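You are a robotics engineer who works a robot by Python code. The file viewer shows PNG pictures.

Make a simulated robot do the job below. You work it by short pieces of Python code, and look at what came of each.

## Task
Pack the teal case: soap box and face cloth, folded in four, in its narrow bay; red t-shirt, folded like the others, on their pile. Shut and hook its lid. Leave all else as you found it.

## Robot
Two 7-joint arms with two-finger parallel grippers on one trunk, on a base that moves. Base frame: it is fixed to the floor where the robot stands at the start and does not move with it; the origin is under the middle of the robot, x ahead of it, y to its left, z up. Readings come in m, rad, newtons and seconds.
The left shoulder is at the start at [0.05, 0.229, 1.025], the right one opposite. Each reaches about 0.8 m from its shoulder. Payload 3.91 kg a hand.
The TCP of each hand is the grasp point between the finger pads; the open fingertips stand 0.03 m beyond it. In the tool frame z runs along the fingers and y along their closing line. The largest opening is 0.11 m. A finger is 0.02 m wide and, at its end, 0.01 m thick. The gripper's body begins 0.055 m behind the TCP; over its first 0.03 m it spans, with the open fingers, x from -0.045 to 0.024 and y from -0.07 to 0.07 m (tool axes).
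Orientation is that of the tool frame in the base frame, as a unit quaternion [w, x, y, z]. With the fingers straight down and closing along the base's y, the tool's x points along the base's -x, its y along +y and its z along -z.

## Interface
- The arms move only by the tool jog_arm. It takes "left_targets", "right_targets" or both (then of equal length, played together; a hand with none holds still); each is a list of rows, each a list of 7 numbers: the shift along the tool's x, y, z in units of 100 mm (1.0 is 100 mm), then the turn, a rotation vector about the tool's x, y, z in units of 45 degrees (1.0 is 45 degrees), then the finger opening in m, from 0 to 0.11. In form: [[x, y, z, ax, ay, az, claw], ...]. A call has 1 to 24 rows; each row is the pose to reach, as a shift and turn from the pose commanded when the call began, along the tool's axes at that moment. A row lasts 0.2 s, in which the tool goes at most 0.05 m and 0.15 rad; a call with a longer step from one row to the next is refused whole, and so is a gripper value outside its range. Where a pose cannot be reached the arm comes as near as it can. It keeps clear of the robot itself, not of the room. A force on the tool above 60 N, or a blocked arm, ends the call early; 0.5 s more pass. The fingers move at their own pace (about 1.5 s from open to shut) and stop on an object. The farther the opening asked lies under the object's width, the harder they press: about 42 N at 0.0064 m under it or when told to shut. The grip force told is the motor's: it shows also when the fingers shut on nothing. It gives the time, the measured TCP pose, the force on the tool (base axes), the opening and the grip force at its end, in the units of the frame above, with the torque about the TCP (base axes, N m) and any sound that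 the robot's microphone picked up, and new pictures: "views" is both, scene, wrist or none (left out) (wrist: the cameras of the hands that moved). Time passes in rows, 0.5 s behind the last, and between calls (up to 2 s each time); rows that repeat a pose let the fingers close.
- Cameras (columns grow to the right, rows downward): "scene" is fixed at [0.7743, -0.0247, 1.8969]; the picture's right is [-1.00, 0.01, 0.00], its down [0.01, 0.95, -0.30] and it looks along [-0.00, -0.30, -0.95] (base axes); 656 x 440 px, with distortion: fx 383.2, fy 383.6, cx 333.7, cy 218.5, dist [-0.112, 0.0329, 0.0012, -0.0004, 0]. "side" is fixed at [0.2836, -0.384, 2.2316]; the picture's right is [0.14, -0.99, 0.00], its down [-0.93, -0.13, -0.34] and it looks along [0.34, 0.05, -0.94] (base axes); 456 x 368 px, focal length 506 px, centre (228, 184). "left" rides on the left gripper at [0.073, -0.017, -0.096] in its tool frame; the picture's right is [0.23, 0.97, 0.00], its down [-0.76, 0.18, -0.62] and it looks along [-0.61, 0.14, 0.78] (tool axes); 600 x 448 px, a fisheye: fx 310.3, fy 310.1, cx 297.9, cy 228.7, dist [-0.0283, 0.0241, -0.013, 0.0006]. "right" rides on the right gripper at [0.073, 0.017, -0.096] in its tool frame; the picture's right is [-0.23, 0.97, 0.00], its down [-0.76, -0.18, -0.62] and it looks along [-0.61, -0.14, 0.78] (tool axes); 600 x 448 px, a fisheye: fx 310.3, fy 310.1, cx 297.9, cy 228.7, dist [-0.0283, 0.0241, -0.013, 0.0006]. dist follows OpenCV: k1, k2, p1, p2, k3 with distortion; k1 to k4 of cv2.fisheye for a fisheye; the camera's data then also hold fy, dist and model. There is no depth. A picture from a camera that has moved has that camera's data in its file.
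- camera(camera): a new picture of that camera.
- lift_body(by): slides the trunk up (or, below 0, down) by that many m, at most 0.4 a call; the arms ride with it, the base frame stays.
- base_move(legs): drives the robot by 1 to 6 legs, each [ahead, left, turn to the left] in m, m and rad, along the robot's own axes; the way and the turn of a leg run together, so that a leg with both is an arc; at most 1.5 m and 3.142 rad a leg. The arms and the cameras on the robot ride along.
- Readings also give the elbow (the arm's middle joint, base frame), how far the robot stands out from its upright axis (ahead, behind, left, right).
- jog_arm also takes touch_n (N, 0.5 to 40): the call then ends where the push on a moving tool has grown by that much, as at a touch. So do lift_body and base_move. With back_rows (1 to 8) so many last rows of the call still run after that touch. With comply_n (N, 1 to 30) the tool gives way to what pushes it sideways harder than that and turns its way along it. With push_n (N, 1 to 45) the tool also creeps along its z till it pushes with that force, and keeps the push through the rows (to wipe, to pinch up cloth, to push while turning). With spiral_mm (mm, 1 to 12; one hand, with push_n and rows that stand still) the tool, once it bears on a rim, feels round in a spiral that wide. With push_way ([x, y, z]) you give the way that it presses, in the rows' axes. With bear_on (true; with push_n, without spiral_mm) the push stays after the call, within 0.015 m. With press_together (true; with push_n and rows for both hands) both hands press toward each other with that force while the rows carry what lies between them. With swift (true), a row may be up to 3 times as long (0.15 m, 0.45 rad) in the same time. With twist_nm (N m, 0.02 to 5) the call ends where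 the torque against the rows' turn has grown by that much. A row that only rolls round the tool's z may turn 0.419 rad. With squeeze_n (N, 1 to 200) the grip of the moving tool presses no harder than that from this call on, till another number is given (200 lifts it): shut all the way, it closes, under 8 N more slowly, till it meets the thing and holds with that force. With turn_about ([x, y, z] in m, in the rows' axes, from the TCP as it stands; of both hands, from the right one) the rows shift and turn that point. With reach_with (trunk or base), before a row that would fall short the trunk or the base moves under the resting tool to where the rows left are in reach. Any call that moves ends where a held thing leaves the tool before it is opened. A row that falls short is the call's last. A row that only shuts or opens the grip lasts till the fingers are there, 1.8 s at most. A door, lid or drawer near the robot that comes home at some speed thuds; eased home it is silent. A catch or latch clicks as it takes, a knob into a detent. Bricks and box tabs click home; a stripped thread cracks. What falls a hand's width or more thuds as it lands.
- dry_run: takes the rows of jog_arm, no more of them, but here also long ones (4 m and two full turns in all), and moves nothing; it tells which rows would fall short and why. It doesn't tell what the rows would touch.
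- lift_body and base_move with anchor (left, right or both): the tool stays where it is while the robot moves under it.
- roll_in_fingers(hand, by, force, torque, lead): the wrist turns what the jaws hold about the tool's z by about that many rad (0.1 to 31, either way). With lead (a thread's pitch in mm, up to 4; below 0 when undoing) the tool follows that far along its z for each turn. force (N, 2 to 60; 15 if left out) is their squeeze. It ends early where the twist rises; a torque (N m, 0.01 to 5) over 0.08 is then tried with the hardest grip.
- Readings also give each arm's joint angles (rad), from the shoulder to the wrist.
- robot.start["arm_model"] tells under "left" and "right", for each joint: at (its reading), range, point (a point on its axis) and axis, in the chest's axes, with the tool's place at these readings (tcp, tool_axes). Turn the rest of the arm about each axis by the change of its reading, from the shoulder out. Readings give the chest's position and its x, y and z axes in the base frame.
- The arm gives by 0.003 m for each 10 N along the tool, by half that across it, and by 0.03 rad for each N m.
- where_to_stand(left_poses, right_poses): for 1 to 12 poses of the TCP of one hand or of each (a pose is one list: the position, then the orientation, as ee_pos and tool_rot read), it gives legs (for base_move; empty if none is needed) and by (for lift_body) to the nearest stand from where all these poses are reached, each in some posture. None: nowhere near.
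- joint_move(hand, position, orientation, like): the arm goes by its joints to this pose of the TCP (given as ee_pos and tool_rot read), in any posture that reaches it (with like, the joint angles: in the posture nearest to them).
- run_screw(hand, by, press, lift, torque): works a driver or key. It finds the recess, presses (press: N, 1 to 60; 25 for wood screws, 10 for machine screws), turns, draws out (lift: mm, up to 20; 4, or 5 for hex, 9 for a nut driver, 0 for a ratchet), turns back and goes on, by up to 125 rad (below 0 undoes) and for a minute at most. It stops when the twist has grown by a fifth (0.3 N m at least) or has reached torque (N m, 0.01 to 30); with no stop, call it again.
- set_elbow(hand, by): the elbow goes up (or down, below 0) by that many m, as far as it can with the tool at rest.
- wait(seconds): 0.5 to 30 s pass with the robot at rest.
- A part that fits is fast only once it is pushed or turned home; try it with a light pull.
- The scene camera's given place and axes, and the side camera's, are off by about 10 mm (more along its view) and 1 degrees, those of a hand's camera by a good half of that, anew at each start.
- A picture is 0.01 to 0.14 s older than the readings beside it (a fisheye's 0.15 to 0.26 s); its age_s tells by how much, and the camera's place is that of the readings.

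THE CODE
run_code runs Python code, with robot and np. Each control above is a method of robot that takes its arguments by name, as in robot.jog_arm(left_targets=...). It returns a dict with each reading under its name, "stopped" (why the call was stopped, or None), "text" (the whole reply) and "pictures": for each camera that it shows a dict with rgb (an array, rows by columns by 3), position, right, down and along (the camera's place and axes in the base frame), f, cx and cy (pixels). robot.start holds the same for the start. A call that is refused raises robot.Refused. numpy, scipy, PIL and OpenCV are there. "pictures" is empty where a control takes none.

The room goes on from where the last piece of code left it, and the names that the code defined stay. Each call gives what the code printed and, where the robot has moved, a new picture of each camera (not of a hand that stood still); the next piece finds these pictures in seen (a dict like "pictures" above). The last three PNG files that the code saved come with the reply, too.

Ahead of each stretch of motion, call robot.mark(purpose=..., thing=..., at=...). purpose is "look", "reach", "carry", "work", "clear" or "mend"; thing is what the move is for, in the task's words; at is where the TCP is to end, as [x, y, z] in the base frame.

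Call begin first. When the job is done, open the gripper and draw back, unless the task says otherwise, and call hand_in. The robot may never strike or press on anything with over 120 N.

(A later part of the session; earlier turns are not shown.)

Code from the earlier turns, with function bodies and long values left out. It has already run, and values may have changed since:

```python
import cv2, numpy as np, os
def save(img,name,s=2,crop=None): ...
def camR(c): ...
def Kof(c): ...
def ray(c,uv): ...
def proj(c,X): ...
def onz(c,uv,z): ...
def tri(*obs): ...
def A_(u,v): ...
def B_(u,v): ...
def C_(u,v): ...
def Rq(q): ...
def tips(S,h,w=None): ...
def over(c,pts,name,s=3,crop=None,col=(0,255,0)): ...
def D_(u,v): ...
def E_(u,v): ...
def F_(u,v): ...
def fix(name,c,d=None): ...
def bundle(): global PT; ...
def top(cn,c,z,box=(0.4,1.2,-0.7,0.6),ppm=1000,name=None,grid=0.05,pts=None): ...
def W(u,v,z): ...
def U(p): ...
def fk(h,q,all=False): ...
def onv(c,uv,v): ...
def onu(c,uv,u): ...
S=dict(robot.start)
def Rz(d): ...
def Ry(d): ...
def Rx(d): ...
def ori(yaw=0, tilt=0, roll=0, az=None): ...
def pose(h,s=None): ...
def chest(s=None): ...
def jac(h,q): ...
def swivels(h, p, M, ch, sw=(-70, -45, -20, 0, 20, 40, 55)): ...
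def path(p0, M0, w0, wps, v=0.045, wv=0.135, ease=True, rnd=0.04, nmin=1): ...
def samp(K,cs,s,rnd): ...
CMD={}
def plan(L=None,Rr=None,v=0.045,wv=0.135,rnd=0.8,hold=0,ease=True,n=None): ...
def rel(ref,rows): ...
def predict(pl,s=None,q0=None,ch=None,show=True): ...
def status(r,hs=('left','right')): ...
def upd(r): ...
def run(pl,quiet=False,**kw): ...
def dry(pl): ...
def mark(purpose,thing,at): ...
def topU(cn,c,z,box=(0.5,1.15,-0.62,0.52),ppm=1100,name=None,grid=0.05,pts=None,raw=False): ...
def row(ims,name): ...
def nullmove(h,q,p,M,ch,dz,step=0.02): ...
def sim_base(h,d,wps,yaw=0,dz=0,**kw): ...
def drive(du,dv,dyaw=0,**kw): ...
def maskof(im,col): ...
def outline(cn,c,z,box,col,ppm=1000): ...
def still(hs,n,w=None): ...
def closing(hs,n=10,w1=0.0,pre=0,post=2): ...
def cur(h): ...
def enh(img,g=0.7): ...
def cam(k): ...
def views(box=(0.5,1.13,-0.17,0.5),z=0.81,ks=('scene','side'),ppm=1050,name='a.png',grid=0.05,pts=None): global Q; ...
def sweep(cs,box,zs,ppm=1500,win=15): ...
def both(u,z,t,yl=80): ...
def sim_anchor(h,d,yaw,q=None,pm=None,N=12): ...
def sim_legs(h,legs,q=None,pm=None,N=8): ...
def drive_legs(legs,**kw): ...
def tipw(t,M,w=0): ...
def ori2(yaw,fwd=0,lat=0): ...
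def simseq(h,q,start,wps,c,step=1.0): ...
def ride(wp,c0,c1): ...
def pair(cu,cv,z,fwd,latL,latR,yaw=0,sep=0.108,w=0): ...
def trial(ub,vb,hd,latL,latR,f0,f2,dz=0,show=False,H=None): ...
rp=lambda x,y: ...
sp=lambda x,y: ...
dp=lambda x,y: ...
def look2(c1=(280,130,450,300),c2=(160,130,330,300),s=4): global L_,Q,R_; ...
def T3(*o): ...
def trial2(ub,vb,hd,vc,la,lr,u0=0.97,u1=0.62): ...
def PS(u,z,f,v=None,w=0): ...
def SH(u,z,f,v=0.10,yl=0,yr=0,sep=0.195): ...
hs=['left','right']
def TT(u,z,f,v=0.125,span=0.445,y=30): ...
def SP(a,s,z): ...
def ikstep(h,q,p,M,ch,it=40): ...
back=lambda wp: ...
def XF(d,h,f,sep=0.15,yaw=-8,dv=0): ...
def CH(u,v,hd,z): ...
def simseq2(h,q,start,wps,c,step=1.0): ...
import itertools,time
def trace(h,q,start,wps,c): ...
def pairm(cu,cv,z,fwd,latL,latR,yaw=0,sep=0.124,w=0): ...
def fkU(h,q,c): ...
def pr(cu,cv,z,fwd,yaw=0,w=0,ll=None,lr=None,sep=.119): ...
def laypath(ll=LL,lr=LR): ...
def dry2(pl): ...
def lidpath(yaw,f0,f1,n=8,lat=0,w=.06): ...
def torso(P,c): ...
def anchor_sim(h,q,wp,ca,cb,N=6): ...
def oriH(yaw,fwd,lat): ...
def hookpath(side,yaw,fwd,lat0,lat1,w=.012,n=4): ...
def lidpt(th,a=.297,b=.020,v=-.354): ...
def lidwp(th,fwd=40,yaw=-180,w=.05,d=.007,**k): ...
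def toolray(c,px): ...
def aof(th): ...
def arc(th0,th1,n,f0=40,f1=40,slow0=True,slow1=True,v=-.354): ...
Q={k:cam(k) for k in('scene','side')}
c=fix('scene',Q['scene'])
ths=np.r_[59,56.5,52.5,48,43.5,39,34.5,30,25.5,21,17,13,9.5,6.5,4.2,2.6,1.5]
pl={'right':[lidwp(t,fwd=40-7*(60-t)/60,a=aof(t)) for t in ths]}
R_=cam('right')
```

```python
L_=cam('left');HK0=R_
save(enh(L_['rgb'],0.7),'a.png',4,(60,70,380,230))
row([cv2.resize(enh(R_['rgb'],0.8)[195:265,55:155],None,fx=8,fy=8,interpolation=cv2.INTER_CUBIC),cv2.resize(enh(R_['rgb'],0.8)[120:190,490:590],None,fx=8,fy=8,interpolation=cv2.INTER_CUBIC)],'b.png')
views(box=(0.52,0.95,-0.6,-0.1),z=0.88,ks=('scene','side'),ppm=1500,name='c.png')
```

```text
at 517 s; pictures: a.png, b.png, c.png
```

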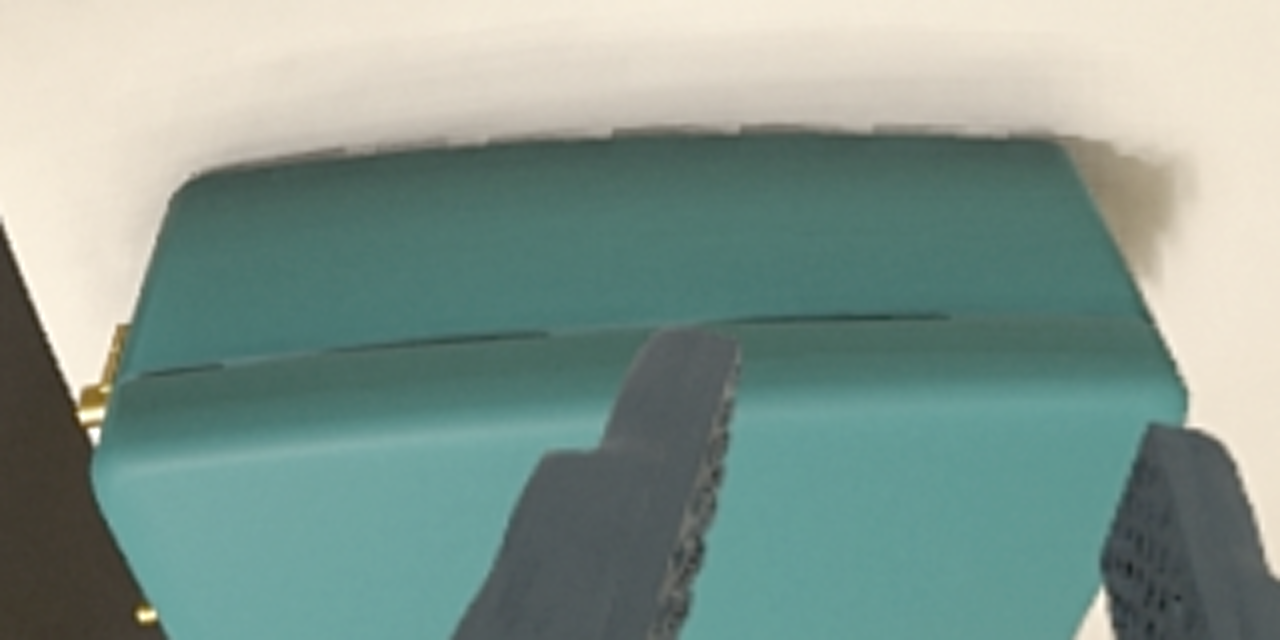

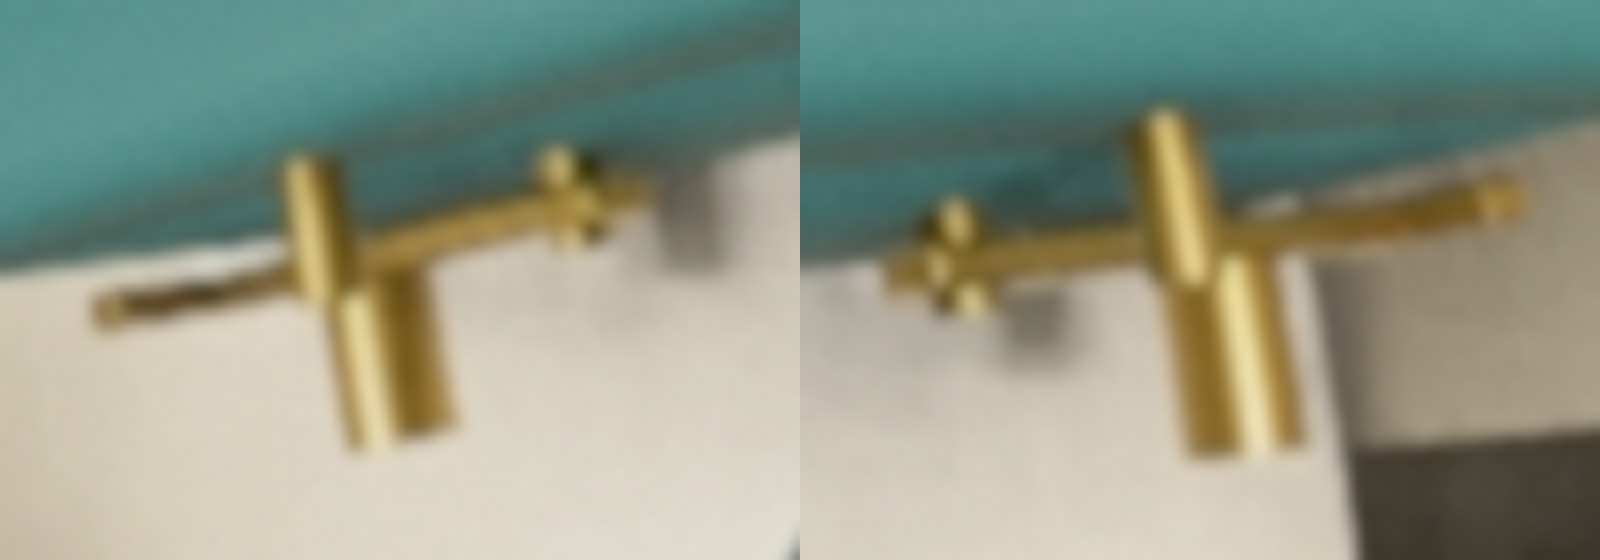

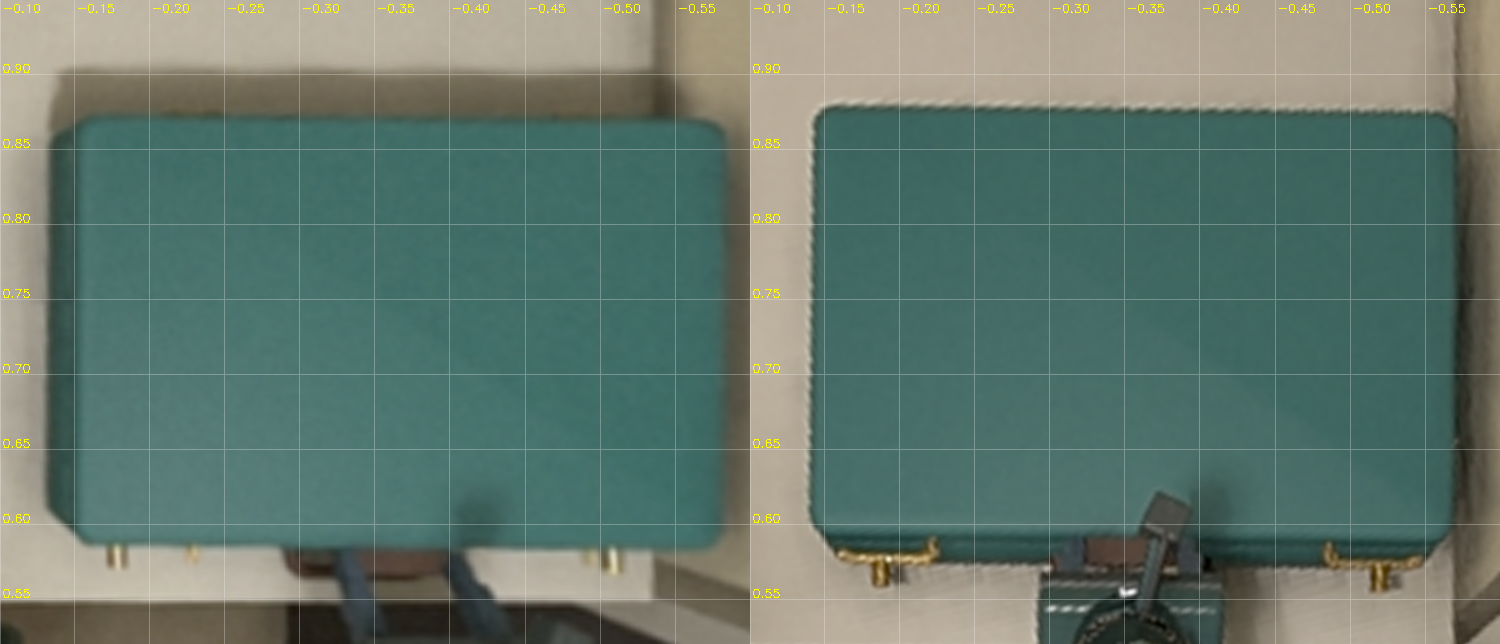

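```python
C={'L':fix('left',L_),'H0':fix('right',HK0),'S':fix('scene',Q['scene']),'D':fix('side',Q['side'])}
print('cam',U(C['H0']['position']).round(3))
H0={'pegL_end':(55+325/8,195+295/8),'pegL_base':(55+310/8,195+160/8),'knobL_end':(55+402/8,195+438/8),'knobL_base':(55+380/8,195+275/8),'pivL':(55+578/8,195+235/8),'tipL':(55+110/8,195+310/8),
    'pegR_end':(490+(1185-800)/8,120+283/8),'pegR_base':(490+(1160-800)/8,120+112/8),'knobR_end':(490+(1246-800)/8,120+452/8),'knobR_base':(490+(1220-800)/8,120+262/8),'pivR':(490+(967-800)/8,120+305/8),'tipR':(490+(1500-800)/8,120+197/8)}
for k,px in H0.items():
    print(k,[U(onz(C['H0'],px,z)[0]).round(4).tolist() for z in((.895,.90,.905) if 'peg' in k else (.84,.85,.86))])
print('knobL dia',np.linalg.norm(onz(C['H0'],(55+348/8,195+445/8),.85)-onz(C['H0'],(55+458/8,195+425/8),.85)))
def hookpath(side,yaw,fwd,lat0,lat1,w=.012,n=4,pz=.848):
    pv=-.228 if side=='L' else -.488;s=1 if side=='L' else -1;out=[]
    for f in np.linspace(0,1,n+1):
        a=np.radians(92*f);M=oriH(yaw,fwd,lat0+(lat1-lat0)*f)
        out.append(tipw(np.array([.563,pv+s*.038*np.cos(a),pz+.038*np.sin(a)])+.012*M[:,2],M,w))
    return out
c0=chest();q0={h:np.array(S[h+'_joint angles']) for h in hs}
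for c in(c0,CH(.22,.048,-18,1.197),CH(.18,.04,-14,1.197),CH(.18,.04,-14,1.13)):
    print(c[0].round(2))
    for h,side,yaw,fwd,l0,l1 in(('right','R',-180,38,-28,-40),('left','L',-180,38,-45,-5),('left','L',0,38,-45,-5)):
        hp=hookpath(side,yaw,fwd,l0,l1);pre=(hp[0][0]-.05*hp[0][1][:,2],hp[0][1],.035)
        q,P,e,m,dq=simseq2(h,q0[h],ride(cur(h),c0,c),[pre],c,1.2);e0=e
        q,P,e,m,dq=simseq2(h,q,pre,hp,c,1.0)
        print('  ',h,yaw,'e0 %.3f e %.3f mg %.2f(j%d) ev[%.2f %.2f] torso %.2f'%(e0,e,m.min(),m.argmin()+1,P[:,3,1].min(),P[:,3,1].max(),torso(P,c)),q.round(2),'wr',P[0,5].round(2),'el',P[0,3].round(2))
```

```text
cam [ 0.568 -0.368  1.04 ]
pegL_end [[0.5768, -0.2244, 0.895], [0.5765, -0.2294, 0.9], [0.5762, -0.2344, 0.905]]
pegL_base [[0.5873, -0.2251, 0.895], [0.5866, -0.23, 0.9], [0.5859, -0.235, 0.905]]
knobL_end [[0.5637, -0.1778, 0.84], [0.5639, -0.1874, 0.85], [0.5641, -0.1969, 0.86]]
knobL_base [[0.5809, -0.1789, 0.84], [0.5803, -0.1884, 0.85], [0.5796, -0.1979, 0.86]]
pivL [[0.5803, -0.208, 0.84], [0.5796, -0.2161, 0.85], [0.579, -0.2241, 0.86]]
tipL [[0.5846, -0.1311, 0.84], [0.5837, -0.143, 0.85], [0.5829, -0.1549, 0.86]]
pegR_end [[0.5768, -0.4847, 0.895], [0.5765, -0.4807, 0.9], [0.5762, -0.4767, 0.905]]
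pegR_base [[0.5887, -0.4856, 0.895], [0.588, -0.4816, 0.9], [0.5872, -0.4775, 0.905]]
knobR_end [[0.5639, -0.5336, 0.84], [0.5641, -0.5253, 0.85], [0.5643, -0.517, 0.86]]
knobR_base [[0.582, -0.5343, 0.84], [0.5813, -0.526, 0.85], [0.5806, -0.5177, 0.86]]
pivR [[0.5805, -0.5013, 0.84], [0.5798, -0.4946, 0.85], [0.5792, -0.4879, 0.86]]
tipR [[0.5861, -0.5796, 0.84], [0.5852, -0.569, 0.85], [0.5843, -0.5584, 0.86]]
knobL dia 0.016630235207127666
[0.32 0.05 1.2 ]
   right -180 e0 0.000 e 0.029 mg 0.02(j3) ev[-0.47 -0.46] torso 0.47 [ 2.02  1.75 -2.55  2.23 -2.84  0.86  0.48] wr [ 0.42 -0.45  1.02] el [ 0.16 -0.46  1.17]
   left -180 e0 0.000 e 0.015 mg 0.02(j2) ev[0.04 0.08] torso 0.16 [ 0.82 -0.38 -1.61  1.49  0.2  -1.98 -1.18] wr [ 0.42 -0.06  0.98] el [0.67 0.08 1.08]
   left 0 e0 0.000 e 0.015 mg 0.02(j2) ev[0.07 0.21] torso 0.16 [ 0.81 -0.38 -1.6   1.49  0.18 -1.98  1.96] wr [ 0.42 -0.06  0.98] el [0.53 0.21 0.9 ]
[0.22 0.05 1.2 ]
   right -180 e0 0.000 e 0.021 mg 0.02(j5) ev[-0.49 -0.44] torso 0.49 [ 0.98  1.31 -1.47  2.   -2.84  1.    0.62] wr [ 0.42 -0.44  1.01] el [ 0.17 -0.49  1.17]
   left -180 e0 0.000 e 0.000 mg 0.04(j2) ev[0.04 0.15] torso 0.23 [ 1.38 -0.36 -1.9   1.37  0.84 -1.59 -0.93] wr [ 0.42 -0.06  0.98] el [0.61 0.15 1.09]
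   left 0 e0 0.000 e 0.000 mg 0.04(j2) ev[0.07 0.23] torso 0.23 [ 0.66 -0.36 -1.26  1.37 -0.14 -1.83  1.56] wr [ 0.42 -0.06  0.98] el [0.46 0.23 0.91]
[0.18 0.04 1.2 ]
   right -180 e0 0.000 e 0.016 mg 0.02(j5) ev[-0.50 -0.48] torso 0.50 [ 1.85  1.11 -2.53  1.95 -2.84  0.98  1.08] wr [ 0.42 -0.44  1.01] el [ 0.18 -0.5   1.17]
   left -180 e0 0.000 e 0.000 mg 0.03(j2) ev[0.06 0.18] torso 0.26 [ 1.4  -0.37 -1.91  1.29  0.85 -1.49 -1.03] wr [ 0.42 -0.06  0.98] el [0.56 0.18 1.08]
   left 0 e0 0.000 e 0.000 mg 0.04(j2) ev[0.08 0.23] torso 0.26 [ 0.72 -0.36 -1.24  1.29 -0.09 -1.74  1.5 ] wr [ 0.42 -0.06  0.98] el [0.41 0.23 0.91]
[0.18 0.04 1.13]
   right -180 e0 0.000 e 0.000 mg 0.06(j5) ev[-0.50 -0.50] torso 0.49 [ 1.42  1.36 -1.82  2.08 -2.8   1.09  0.69] wr [ 0.42 -0.44  1.01] el [ 0.15 -0.5   1.12]
   left -180 e0 0.000 e 0.000 mg 0.06(j2) ev[0.06 0.18] torso 0.26 [ 1.55 -0.35 -1.81  1.38  0.96 -1.56 -1.06] wr [ 0.42 -0.06  0.98] el [0.58 0.18 1.06]
   left 0 e0 0.000 e 0.000 mg 0.03(j2) ev[0.07 0.22] torso 0.26 [ 0.89 -0.37 -1.24  1.38  0.07 -1.88  1.53] wr [ 0.42 -0.06  0.98] el [0.45 0.22 0.87]
at 517 s; pictures: none, as the robot has not moved
```

```python
def hookpath(side,yaw,fwd,lat0,lat1,w=.012,n=4,pz=.853,rk=.030,a1=90):
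    pv=-.218 if side=='L' else -.493;s=1 if side=='L' else -1;out=[]
    for f in np.linspace(0,1,n+1):
        a=np.radians(a1*f);M=oriH(yaw,fwd,lat0+(lat1-lat0)*f)
        out.append(tipw(np.array([.563,pv+s*rk*np.cos(a),pz+rk*np.sin(a)])+.012*M[:,2],M,w))
    return out
for bu,bv,hd,cz in itertools.product((.10,.16),(.0,.04),(-22,-12),(1.197,1.12,1.06)):
    c=CH(bu,bv,hd,cz);o=[]
    for h,side,yaw,fwd,l0,l1 in(('right','R',-180,38,-27,-32),('left','L',-180,38,-35,0)):
        hp=hookpath(side,yaw,fwd,l0,l1);pre=(hp[0][0]-.05*hp[0][1][:,2],hp[0][1],.035)
        q,P,e,m,dq=simseq2(h,q0[h],ride(cur(h),c0,c),[pre],c,1.5);e0=e;ev=P[:,3,1]
        q,P,e,m,dq=simseq2(h,q,pre,hp,c,1.0);ev=np.r_[ev,P[:,3,1]]
        o.append('e %.3f mg %.2f(j%d) ev[%.2f %.2f] ez %.2f torso %.2f'%(max(e,e0),m.min(),m.argmin()+1,ev.min(),ev.max(),P[:,3,2].min(),torso(P,c)))
    print(bu,bv,hd,cz,' | '.join(o))
```

```text
0.1 0.0 -22 1.197 e 0.000 mg 0.17(j5) ev[-0.54 -0.51] ez 1.15 torso 0.52 | e 0.000 mg 0.39(j2) ev[0.06 0.23] ez 1.10 torso 0.33
0.1 0.0 -22 1.12 e 0.000 mg 0.33(j5) ev[-0.54 -0.52] ez 1.10 torso 0.52 | e 0.000 mg 0.40(j6) ev[0.06 0.23] ez 1.06 torso 0.33
0.1 0.0 -22 1.06 e 0.000 mg 0.46(j5) ev[-0.54 -0.52] ez 1.06 torso 0.52 | e 0.000 mg 0.33(j6) ev[0.07 0.23] ez 1.03 torso 0.33
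0.1 0.0 -12 1.197 e 0.000 mg 0.10(j5) ev[-0.54 -0.53] ez 1.16 torso 0.53 | e 0.000 mg 0.17(j2) ev[0.06 0.30] ez 1.10 torso 0.33
0.1 0.0 -12 1.12 e 0.000 mg 0.29(j5) ev[-0.54 -0.54] ez 1.10 torso 0.53 | e 0.000 mg 0.20(j2) ev[0.07 0.30] ez 1.06 torso 0.33
0.1 0.0 -12 1.06 e 0.000 mg 0.43(j5) ev[-0.54 -0.54] ez 1.06 torso 0.53 | e 0.000 mg 0.22(j2) ev[0.08 0.30] ez 1.04 torso 0.33
0.1 0.04 -22 1.197 e 0.000 mg 0.21(j5) ev[-0.50 -0.48] ez 1.15 torso 0.52 | e 0.000 mg 0.26(j2) ev[0.06 0.27] ez 1.10 torso 0.35
0.1 0.04 -22 1.12 e 0.000 mg 0.38(j5) ev[-0.50 -0.49] ez 1.10 torso 0.53 | e 0.000 mg 0.29(j2) ev[0.07 0.27] ez 1.07 torso 0.35
0.1 0.04 -22 1.06 e 0.000 mg 0.51(j5) ev[-0.50 -0.49] ez 1.06 torso 0.53 | e 0.000 mg 0.31(j2) ev[0.07 0.27] ez 1.04 torso 0.35
0.1 0.04 -12 1.197 e 0.000 mg 0.14(j5) ev[-0.50 -0.49] ez 1.16 torso 0.54 | e 0.000 mg 0.02(j2) ev[0.07 0.33] ez 1.10 torso 0.34
0.1 0.04 -12 1.12 e 0.000 mg 0.33(j5) ev[-0.50 -0.50] ez 1.10 torso 0.54 | e 0.000 mg 0.06(j2) ev[0.08 0.33] ez 1.07 torso 0.35
0.1 0.04 -12 1.06 e 0.000 mg 0.47(j5) ev[-0.50 -0.50] ez 1.06 torso 0.54 | e 0.000 mg 0.08(j2) ev[0.08 0.33] ez 1.04 torso 0.35
0.16 0.0 -22 1.197 e 0.000 mg 0.07(j5) ev[-0.54 -0.53] ez 1.15 torso 0.49 | e 0.000 mg 0.32(j2) ev[0.04 0.23] ez 1.10 torso 0.28
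0.16 0.0 -22 1.12 e 0.000 mg 0.26(j5) ev[-0.54 -0.53] ez 1.10 torso 0.49 | e 0.000 mg 0.30(j6) ev[0.05 0.23] ez 1.07 torso 0.28
0.16 0.0 -22 1.06 e 0.000 mg 0.42(j5) ev[-0.54 -0.53] ez 1.06 torso 0.49 | e 0.000 mg 0.24(j6) ev[0.05 0.23] ez 1.04 torso 0.28
0.16 0.0 -12 1.197 e 0.002 mg 0.02(j5) ev[-0.54 -0.54] ez 1.16 torso 0.49 | e 0.000 mg 0.13(j2) ev[0.05 0.30] ez 1.10 torso 0.28
0.16 0.0 -12 1.12 e 0.000 mg 0.22(j5) ev[-0.54 -0.54] ez 1.11 torso 0.49 | e 0.000 mg 0.16(j2) ev[0.06 0.30] ez 1.07 torso 0.28
0.16 0.0 -12 1.06 e 0.000 mg 0.36(j4) ev[-0.54 -0.54] ez 1.06 torso 0.49 | e 0.000 mg 0.17(j2) ev[0.06 0.30] ez 1.04 torso 0.28
0.16 0.04 -22 1.197 e 0.000 mg 0.11(j5) ev[-0.50 -0.49] ez 1.15 torso 0.52 | e 0.000 mg 0.20(j2) ev[0.05 0.27] ez 1.10 torso 0.29
0.16 0.04 -22 1.12 e 0.000 mg 0.31(j5) ev[-0.50 -0.49] ez 1.10 torso 0.52 | e 0.000 mg 0.23(j2) ev[0.05 0.26] ez 1.07 torso 0.29
0.16 0.04 -22 1.06 e 0.000 mg 0.46(j5) ev[-0.50 -0.49] ez 1.06 torso 0.52 | e 0.000 mg 0.25(j2) ev[0.06 0.26] ez 1.04 torso 0.29
0.16 0.04 -12 1.197 e 0.000 mg 0.03(j5) ev[-0.50 -0.50] ez 1.17 torso 0.52 | e 0.000 mg 0.02(j2) ev[0.07 0.33] ez 1.11 torso 0.29
0.16 0.04 -12 1.12 e 0.000 mg 0.26(j5) ev[-0.50 -0.50] ez 1.11 torso 0.52 | e 0.000 mg 0.03(j2) ev[0.07 0.33] ez 1.07 torso 0.29
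0.16 0.04 -12 1.06 e 0.000 mg 0.44(j5) ev[-0.50 -0.50] ez 1.06 torso 0.52 | e 0.000 mg 0.05(j2) ev[0.07 0.33] ez 1.05 torso 0.29
at 517 s; pictures: none, as the robot has not moved
```

```python
p,M=pose('right')
tgt=(p+np.array([-.008,0,.008]),ori2(-180,31,0),.085)
mark('clear','lid of the teal case',tuple(tgt[0]))
pl={'right':[(p,ori2(-180,33,0),.07),(p+np.array([-.002,0,.002]),ori2(-180,32.5,0),.085),(p+np.array([-.005,0,.005]),ori2(-180,32,0),.085),tgt]}
r=run(pl)
mark('reach','hooks of the teal case',(.52,-.50,.90))
c=chest()
r=drive(.12-c[0][0],.055-c[0][1],-22-np.degrees(np.arctan2(c[1][1,0],c[1][0,0])))
r=upd(robot.lift_body(by=-0.085))
for h in hs: CMD[h]=(None,None,CMD[h][2])
status(r,hs)
L_=cam('left');R_=cam('right');HK1=R_;HL1=L_
row([enh(L_['rgb'],0.8),enh(R_['rgb'],0.8)],'b.png')
```

```text
right p [ 0.5515 -0.3544  0.9402] z [ 0.49  0.   -0.87] y [-0.   -1.   -0.01] F [ 0.1 -0.2  1. ] w 0.0847 g 0.0 elb [ 0.199 -0.48   1.192] q [ 1.41  1.62 -1.82  2.42 -2.2   0.86  0.68]
  t 518.2 stopped: None ["right joints allow a turn about the tool's z of: [2.269, -3.665]"]
base [0.124 0.054 1.198] head -22.1 None
  left p [ 0.5415 -0.0492  0.9637] z [ 0.28 -0.32 -0.91] y [ 0.95 -0.06  0.31] F [-0.4 -0.   0.6] w 0.0444 g 0.1 elb [0.558 0.291 1.049] q [ 1.31  0.58 -1.21  2.13  1.12 -1.63  0.13]
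  right p [ 0.3296 -0.3632  0.856 ] z [ 0.5  -0.03 -0.87] y [-0.07 -1.   -0.01] F [-0.1 -0.1  0.8] w 0.0847 g 0.1 elb [-0.032 -0.466  1.108] q [ 1.41  1.62 -1.82  2.42 -2.21  0.87  0.68]
  t 521.7 stopped: None []
at 522 s; pictures: scene, right, left, side, b.png
```

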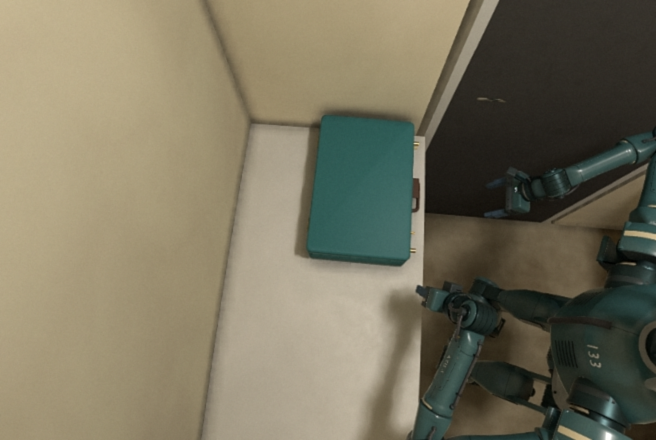

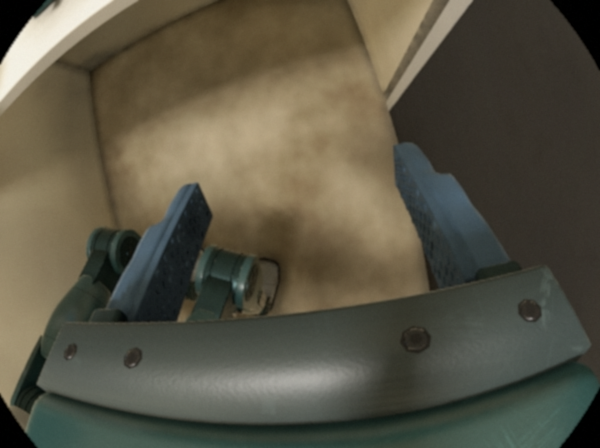

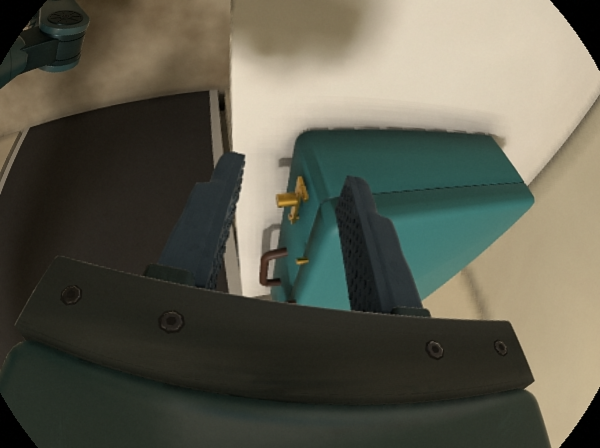

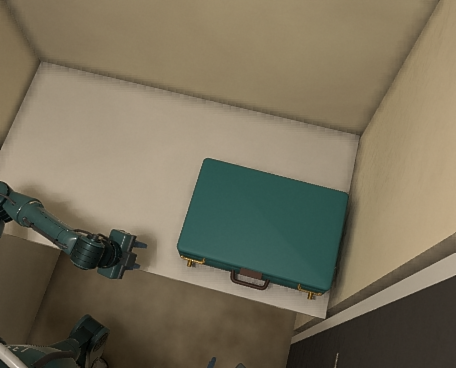

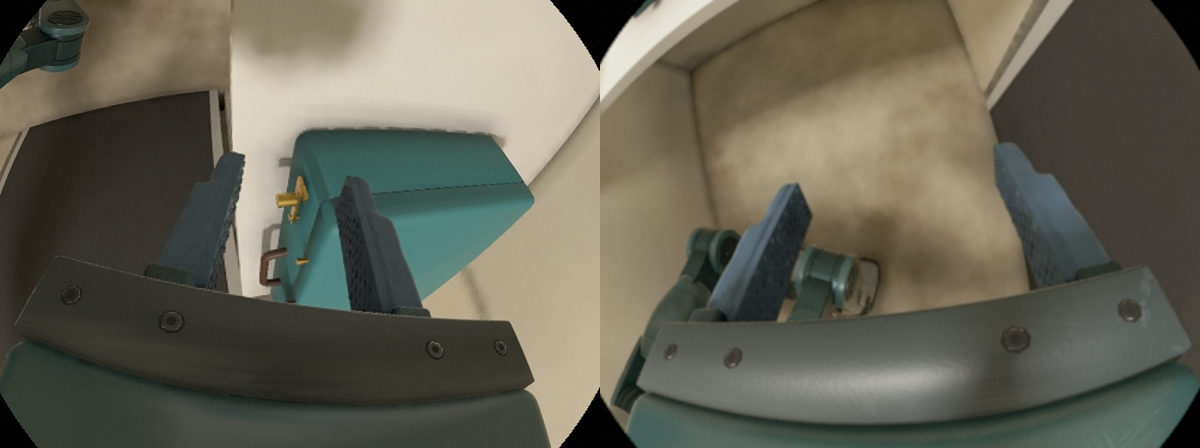

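```python
save(enh(L_['rgb'],0.8),'a.png',9,(250,160,340,280))
```

```text
at 522 s; pictures: a.png
```

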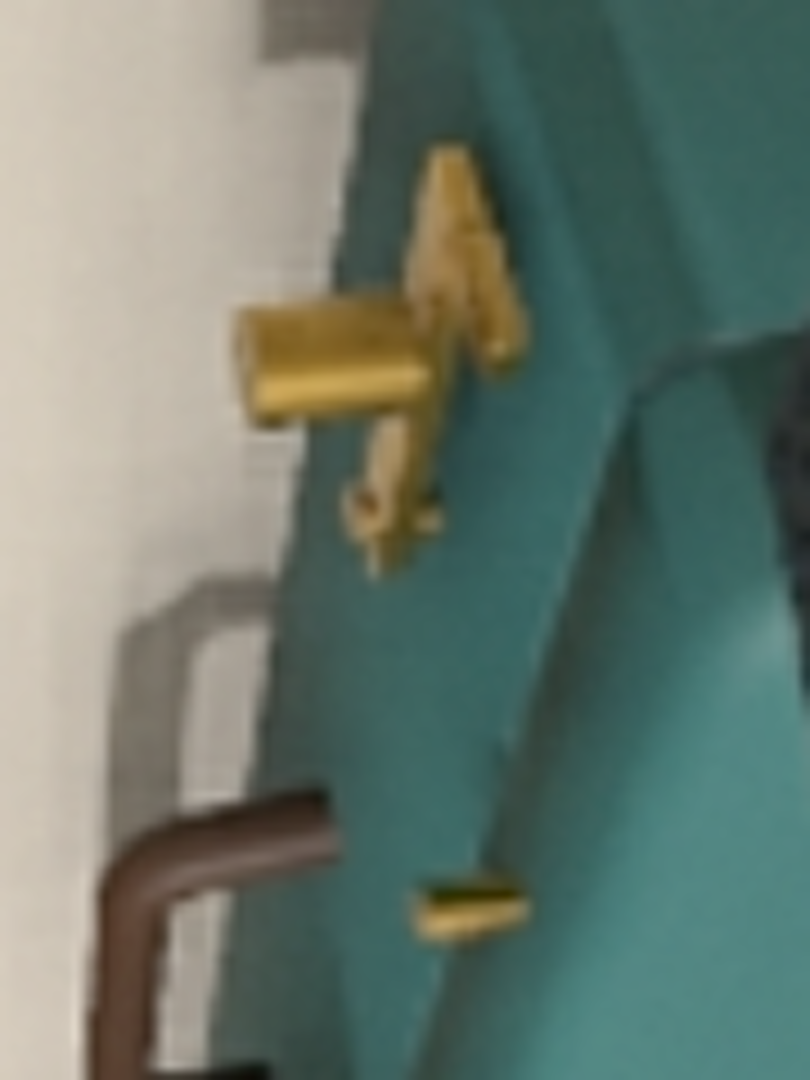

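```python
C['L1']=fix('left',HL1)
print('cam',U(C['L1']['position']).round(3))
for k,px in(('knobL_end',(277.6,200.6)),('pegL_end',(296.9,261.7)),('pivL',(289.4,216.9)),('tipL',(305.2,199.4)),('knobL_base',(296.5,199.5))):
    print(k,T3(('L1',px),('H0',H0[k])))
print('bar outer corner',onu(C['L1'],(300,177),.5835).round(4),'prong tip',onu(C['L1'],(305.2,199.4),.5835).round(4))
```

```text
cam [0.516 0.044 1.022]
knobL_end (array([ 0.57 , -0.187,  0.851]), array([0.006, 0.006]))
pegL_end (array([ 0.582, -0.225,  0.898]), array([0.006, 0.006]))
pivL (array([ 0.585, -0.216,  0.852]), array([0.006, 0.006]))
tipL (array([ 0.588, -0.163,  0.87 ]), array([0.006, 0.006]))
knobL_base (array([ 0.587, -0.187,  0.852]), array([0.007, 0.007]))
bar outer corner [[ 0.5835 -0.1322  0.8713]] prong tip [[ 0.5835 -0.1367  0.89  ]]
at 522 s; pictures: none, as the robot has not moved
```

```python
def knobwp(piv,side,al,lat,uT,fwd=38,rk=.030,dl=.009,w=.03,back=0):
    s=1 if side=='L' else -1;a=np.radians(al);M=oriH(-180,fwd,lat)
    k=np.array([uT,piv[0]+s*rk*np.cos(a),piv[1]+rk*np.sin(a)]);dn=Rx(lat)@np.array([0,0,-1.])
    return tipw(k+dl*dn-back*M[:,2],M,w)
PL_,PR_=(-.217,.852),(-.494,.852)
preL=knobwp(PL_,'L',0,-35,.574,back=.045,w=.034);preR=knobwp(PR_,'R',0,-28,.571,back=.045,w=.034)
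pl=plan(L=[tipw((.535,-.10,.92),oriH(-135,28,-26),.04),preL],Rr=[tipw((.45,-.44,.88),oriH(-180,35,-14),.055),preR],v=0.04)
predict(pl)
for h in hs: print(h,(pl[h][-1][0]+.03*pl[h][-1][1][:,2]).round(3))
if dry2(pl):
    mark('reach','hooks of the teal case',tuple(preR[0]))
    r=run(pl)
L_=cam('left');R_=cam('right');HK2=R_;HL2=L_
row([enh(L_['rgb'],0.8),enh(R_['rgb'],0.8)],'b.png')
```

```text
left pred n=12 err 0.0001 elbow v[0.184 0.287] zmin 1.05 end [0.558 0.184 1.071] q [ 1.45  0.24 -1.78  1.98  0.48 -1.43 -0.62] margin [1.52 0.64 0.78 0.33 1.77 0.38 2.38]
right pred n=12 err 0.0001 elbow v[-0.487 -0.468] zmin 1.10 end [ 0.12  -0.485  1.098] q [ 1.49  1.13 -1.74  1.76 -2.39  0.87  0.44] margin [1.45 0.96 0.76 0.12 0.47 1.07 2.33]
left [ 0.546 -0.172  0.874]
right [ 0.543 -0.512  0.875]
dry: every row is in reach
  left p [ 0.5281 -0.1585  0.893 ] z [ 0.61 -0.45 -0.65] y [ 0.   -0.82  0.57] F [ 0.1 -0.1  0.7] w 0.0348 g 0.2 elb [0.558 0.184 1.071] q [ 1.45  0.24 -1.78  1.98  0.48 -1.42 -0.62]
  right p [ 0.5256 -0.5003  0.8957] z [ 0.62 -0.37 -0.7 ] y [ 0.   -0.88  0.47] F [ 0.  -0.2  1.1] w 0.0339 g 0.0 elb [ 0.122 -0.485  1.097] q [ 1.49  1.13 -1.73  1.76 -2.39  0.87  0.44]
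  t 525.0 stopped: None ["left joints allow a turn about the tool's z of: [3.142, -3.665]", "right joints allow a turn about the tool's z of: [2.793, -3.84]"]
at 525 s; pictures: scene, right, left, side, b.png
```

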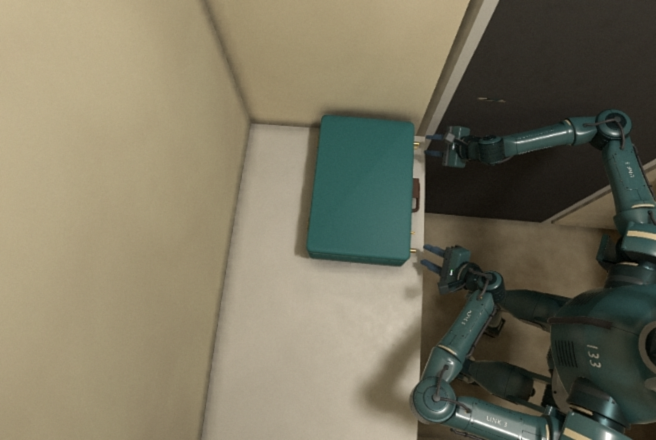

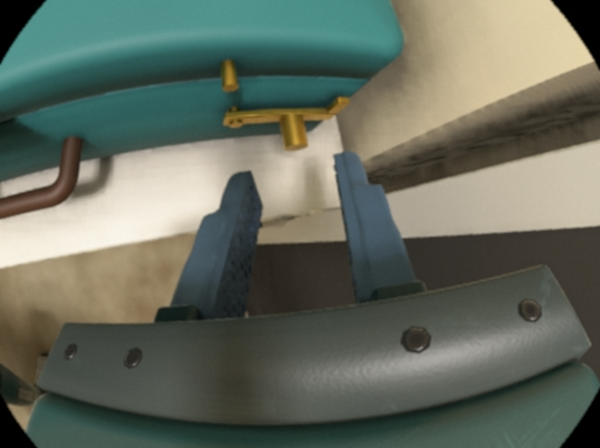

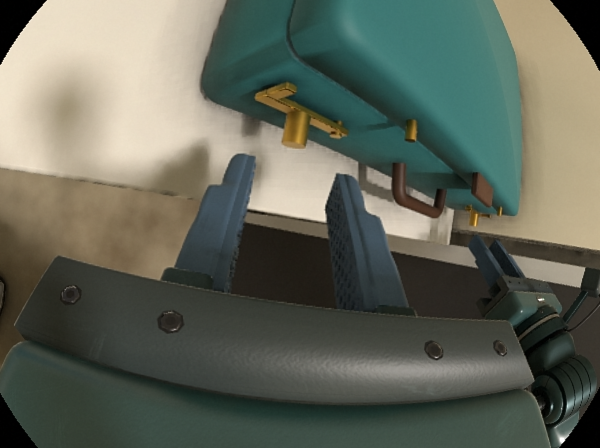

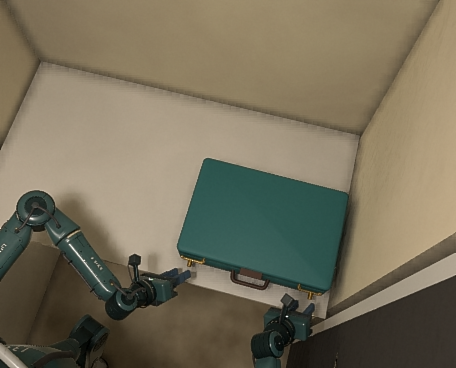

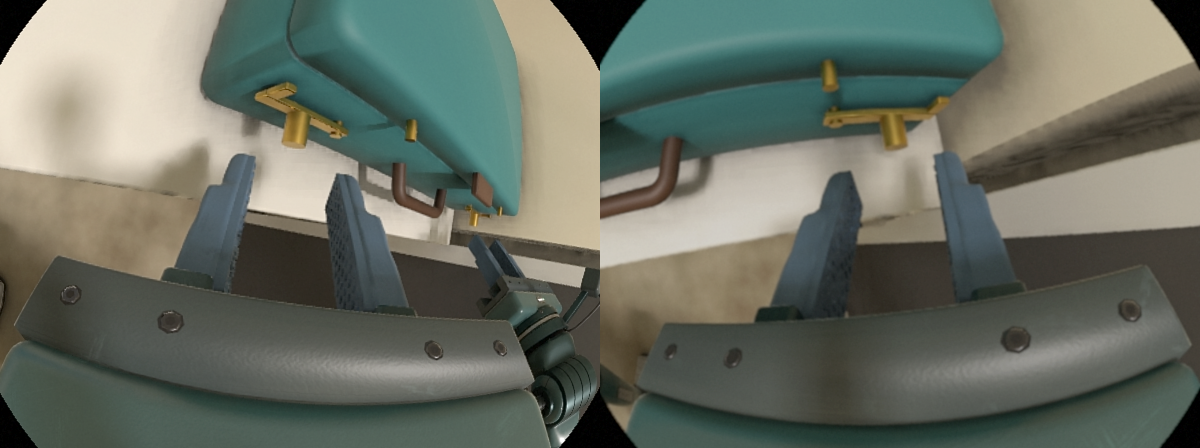

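```python
save(enh(L_['rgb'],0.8),'a.png',7,(240,65,440,175))
save(enh(R_['rgb'],0.8),'b.png',7,(190,50,390,170))
save(enh(L_['rgb'],0.8),'c.png',10,(450,185,530,245))
```

```text
at 525 s; pictures: a.png, b.png, c.png
```

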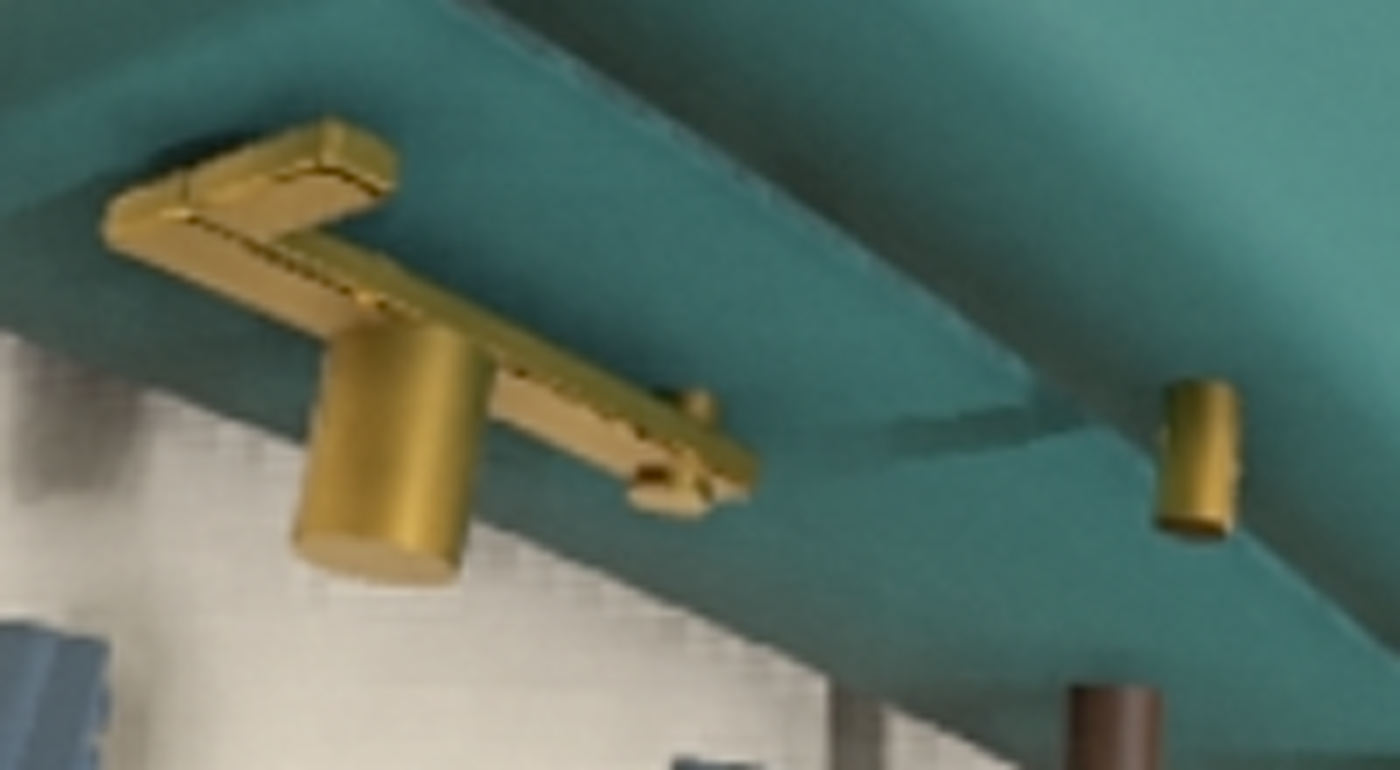

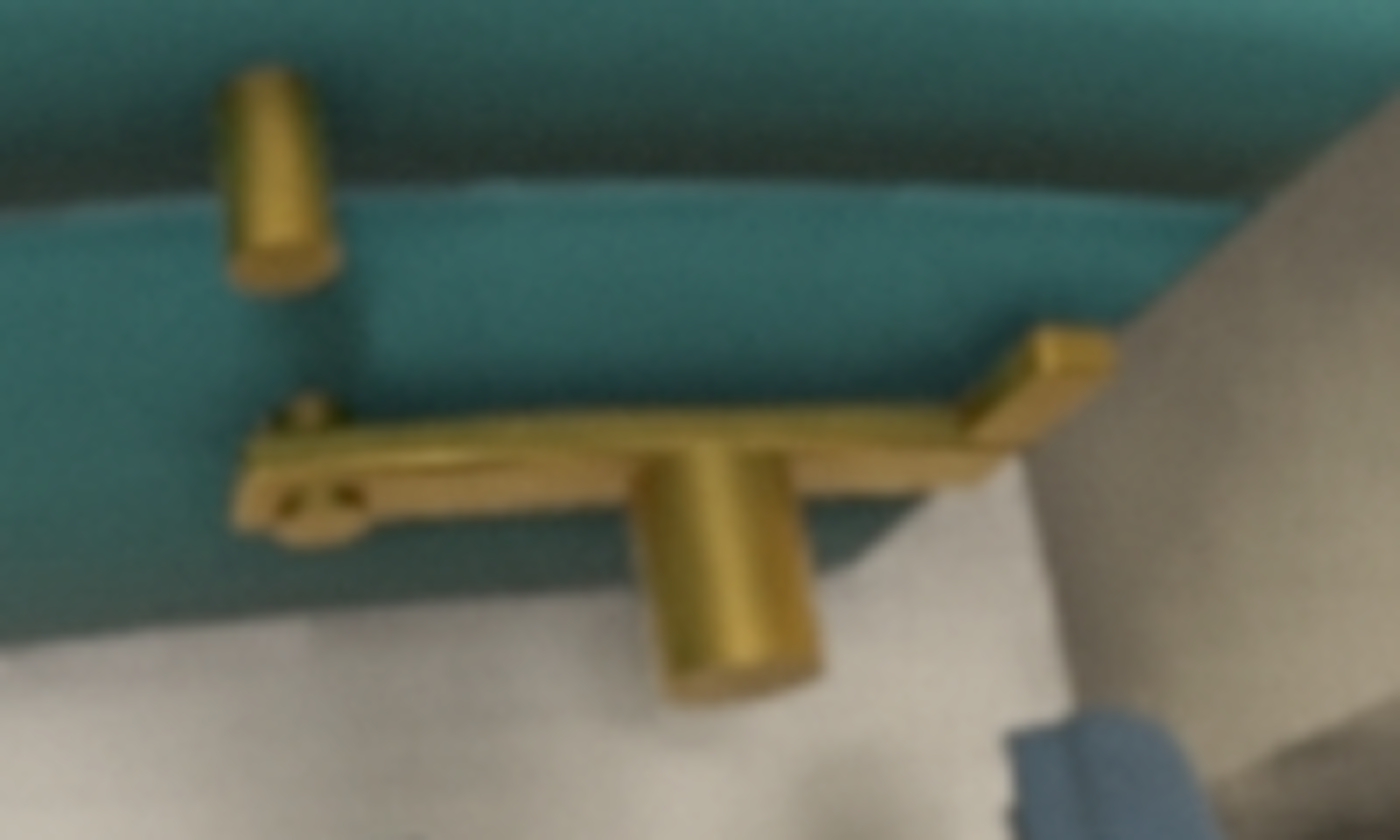

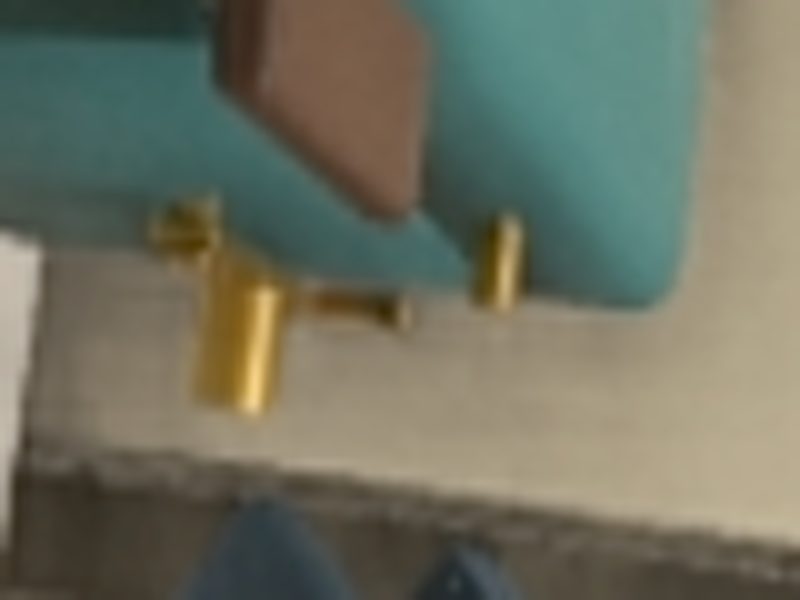

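```python
C['L2']=fix('left',HL2);C['R2']=fix('right',HK2)
l2={'knob':((294,144.3),(277.6,200.6)),'piv':((335.4,136),(289.4,216.9)),'peg':((410.4,140.3),(296.9,261.7)),'prong':((290,91.4),(304,199.4))}
XL={}
for k,(a,b) in l2.items():
    X,e=tri((C['L2'],a),(C['L1'],b));XL[k]=U(X);print(k,XL[k].round(4),e)
r2={'knob':(296.4,147.1),'piv':(235.7,124.6),'peg':(230.7,88.3),'prong':(343.6,103.6)}
print('R knob',T3(('R2',r2['knob']),('L2',(473.5,226))),'peg',T3(('R2',r2['peg']),('L2',(499.7,215.8))))
def fitT(c,model,px):
    A=np.zeros((3,3));b=np.zeros(3);o=U(c['position']);Ls=[]
    for k in model:
        d=U(ray(c,px[k]))[0];Mx=np.eye(3)-np.outer(d,d);A+=Mx;b+=Mx@(o-model[k]);Ls.append((Mx,model[k]))
    t=np.linalg.solve(A,b);return t,[round(np.linalg.norm(Mx@(m+t-o)),4) for Mx,m in Ls]
mod={k:(XL[k]-XL['piv'])*np.array([1,-1,1]) for k in XL}
print({k:v.round(4) for k,v in mod.items()})
t,e=fitT(C['R2'],mod,r2);print('right pivot head',t.round(4),e,'knob',(t+mod['knob']).round(4))
for z in(.848,.852,.856): print(z,[U(onz(C['R2'],r2[k],z)[0]).round(4) for k in('knob','piv')],[U(onz(C['L2'],l2[k][0],z)[0]).round(4) for k in('knob','piv')])
```

```text
knob [ 0.5766 -0.196   0.844 ] [np.float64(0.0013), np.float64(0.0013)]
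piv [ 0.5949 -0.2332  0.8404] [np.float64(0.0007), np.float64(0.0007)]
peg [ 0.5961 -0.2543  0.8861] [np.float64(0.0002), np.float64(0.0002)]
prong [ 0.594  -0.1697  0.8652] [np.float64(0.0009), np.float64(0.0009)]
R knob (array([ 0.57 , -0.52 ,  0.862]), array([0.005, 0.005])) peg (array([ 0.582, -0.483,  0.904]), array([0.006, 0.006]))
{'knob': array([-0.0183, -0.0372,  0.0036]), 'piv': array([ 0., -0.,  0.]), 'peg': array([0.0012, 0.0211, 0.0457]), 'prong': array([-0.0009, -0.0634,  0.0248])}
right pivot head [ 0.6006 -0.5074  0.8059] [np.float64(0.0041), np.float64(0.0044), np.float64(0.007), np.float64(0.0026)] knob [ 0.5822 -0.5446  0.8095]
0.848 [array([ 0.5682, -0.5254,  0.848 ]), array([ 0.5833, -0.4945,  0.848 ])] [array([ 0.5738, -0.1923,  0.848 ]), array([ 0.5904, -0.2247,  0.848 ])]
0.852 [array([ 0.5671, -0.5238,  0.852 ]), array([ 0.5818, -0.4937,  0.852 ])] [array([ 0.5724, -0.1891,  0.852 ]), array([ 0.5885, -0.2204,  0.852 ])]
0.856 [array([ 0.5659, -0.5222,  0.856 ]), array([ 0.5802, -0.4928,  0.856 ])] [array([ 0.571 , -0.1858,  0.856 ]), array([ 0.5866, -0.2161,  0.856 ])]
at 525 s; pictures: none, as the robot has not moved
```

```python
for nm,c,bot,seam in(('L',C['L2'],[(275.7,125.7),(340,152.9)],[(240+540/7,65+55/7),(240+1000/7,65+360/7)]),('R',C['R2'],[(247.1,137.9),(200,141)],[(190+500/7,50+180/7),(190+1000/7,50+190/7)])):
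    for z in(.80,.804): print(nm,'bottom',z,U(onz(c,bot[0],z)[0]).round(4),U(onz(c,bot[1],z)[0]).round(4))
    for z in(.878,.882,.886): print(nm,'seam',z,U(onz(c,seam[0],z)[0]).round(4),U(onz(c,seam[1],z)[0]).round(4))
for nm,c,px,ups in(('L',C['L2'],{k:v[0] for k,v in l2.items()},(.585,.5885)),('R',C['R2'],r2,(.579,.582))):
    for up in ups:
        print(nm,up,{k:onu(c,px[k],up+du)[0].round(4).tolist() for k,du in(('knob',-.0155),('piv',0),('peg',-.003),('prong',.0015))})
```

```text
L bottom 0.8 [ 0.5991 -0.2114  0.8   ] [ 0.6008 -0.2854  0.8   ]
L bottom 0.804 [ 0.5975 -0.2086  0.804 ] [ 0.5992 -0.2809  0.804 ]
L seam 0.878 [ 0.6024 -0.1732  0.878 ] [ 0.6038 -0.2316  0.878 ]
L seam 0.882 [ 0.5994 -0.1697  0.882 ] [ 0.6007 -0.2258  0.882 ]
L seam 0.886 [ 0.5964 -0.1662  0.886 ] [ 0.5977 -0.2199  0.886 ]
R bottom 0.8 [ 0.5915 -0.5108  0.8   ] [ 0.5927 -0.4788  0.8   ]
R bottom 0.804 [ 0.5901 -0.5099  0.804 ] [ 0.5913 -0.4785  0.804 ]
R seam 0.878 [ 0.5952 -0.5027  0.878 ] [ 0.5954 -0.5387  0.878 ]
R seam 0.882 [ 0.5929 -0.5014  0.882 ] [ 0.5931 -0.5362  0.882 ]
R seam 0.886 [ 0.5905 -0.5001  0.886 ] [ 0.5907 -0.5337  0.886 ]
L 0.585 {'knob': [0.5695, -0.1823, 0.8602], 'piv': [0.585, -0.2127, 0.8592], 'peg': [0.582, -0.2195, 0.9053], 'prong': [0.5865, -0.1609, 0.8765]}
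L 0.5885 {'knob': [0.573, -0.1904, 0.8504], 'piv': [0.5885, -0.2204, 0.852], 'peg': [0.5855, -0.2281, 0.9006], 'prong': [0.59, -0.1654, 0.8704]}
R 0.579 {'knob': [0.5635, -0.5187, 0.8645], 'piv': [0.579, -0.4922, 0.8592], 'peg': [0.576, -0.4832, 0.9027], 'prong': [0.5805, -0.5411, 0.8783]}
R 0.582 {'knob': [0.5665, -0.523, 0.854], 'piv': [0.582, -0.4938, 0.8515], 'peg': [0.579, -0.4843, 0.8971], 'prong': [0.5835, -0.5452, 0.8718]}
at 525 s; pictures: none, as the robot has not moved
```

```python
PL_,PR_=(-.2215,.851),(-.4938,.852)
def kL(al,lat,w,**k): return knobwp(PL_,'L',al,lat,.578,rk=.031,w=w,**k)
def kR(al,lat,w,**k): return knobwp(PR_,'R',al,lat,.571,rk=.030,w=w,**k)
pl=plan(L=[kL(0,-35,.030,back=.02),kL(0,-35,.030)],Rr=[kR(0,-28,.030,back=.02),kR(0,-28,.030)],v=0.012)
for h in hs: pl[h]=[(p,M,.030) for p,M,w in pl[h]]
predict(pl)
if dry2(pl):
    mark('reach','hooks of the teal case',tuple(pl['right'][-1][0]))
    r=run(pl)
L_=cam('left');R_=cam('right');HK3=R_;HL3=L_
row([cv2.resize(enh(L_['rgb'],0.8)[90:270,200:440],None,fx=3.3,fy=3.3,interpolation=cv2.INTER_CUBIC),cv2.resize(enh(R_['rgb'],0.8)[90:270,180:420],None,fx=3.3,fy=3.3,interpolation=cv2.INTER_CUBIC)],'b.png')
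```

```text
left pred n=6 err 0.0002 elbow v[0.174 0.183] zmin 1.06 end [0.554 0.174 1.057] q [ 1.41  0.2  -1.81  1.8   0.45 -1.29 -0.66] margin [1.52 0.61 0.75 0.55 2.38 0.59 2.34]
right pred n=6 err 0.0002 elbow v[-0.485 -0.479] zmin 1.08 end [ 0.15  -0.479  1.085] q [ 1.43  1.03 -1.75  1.58 -2.4   0.77  0.43] margin [1.48 1.43 0.82 0.77 0.47 1.15 2.57]
dry: every row is in reach
  left p [ 0.559  -0.1825  0.8627] z [ 0.61 -0.45 -0.65] y [ 0.   -0.82  0.57] F [-1.6  0.1  0.8] w 0.0297 g 0.1 elb [0.553 0.174 1.056] q [ 1.4   0.2  -1.8   1.8   0.45 -1.29 -0.66]
  right p [ 0.5538 -0.5162  0.8642] z [ 0.61 -0.37 -0.7 ] y [ 0.   -0.88  0.47] F [-0.3 -0.2  1.3] w 0.0297 g 0.2 elb [ 0.151 -0.479  1.083] q [ 1.42  1.02 -1.74  1.58 -2.4   0.78  0.42]
  t 527.2 stopped: None ["left joints allow a turn about the tool's z of: [3.142, -3.665]", "right joints allow a turn about the tool's z of: [3.491, -3.84]"]
at 527 s; pictures: scene, right, left, side, b.png
```

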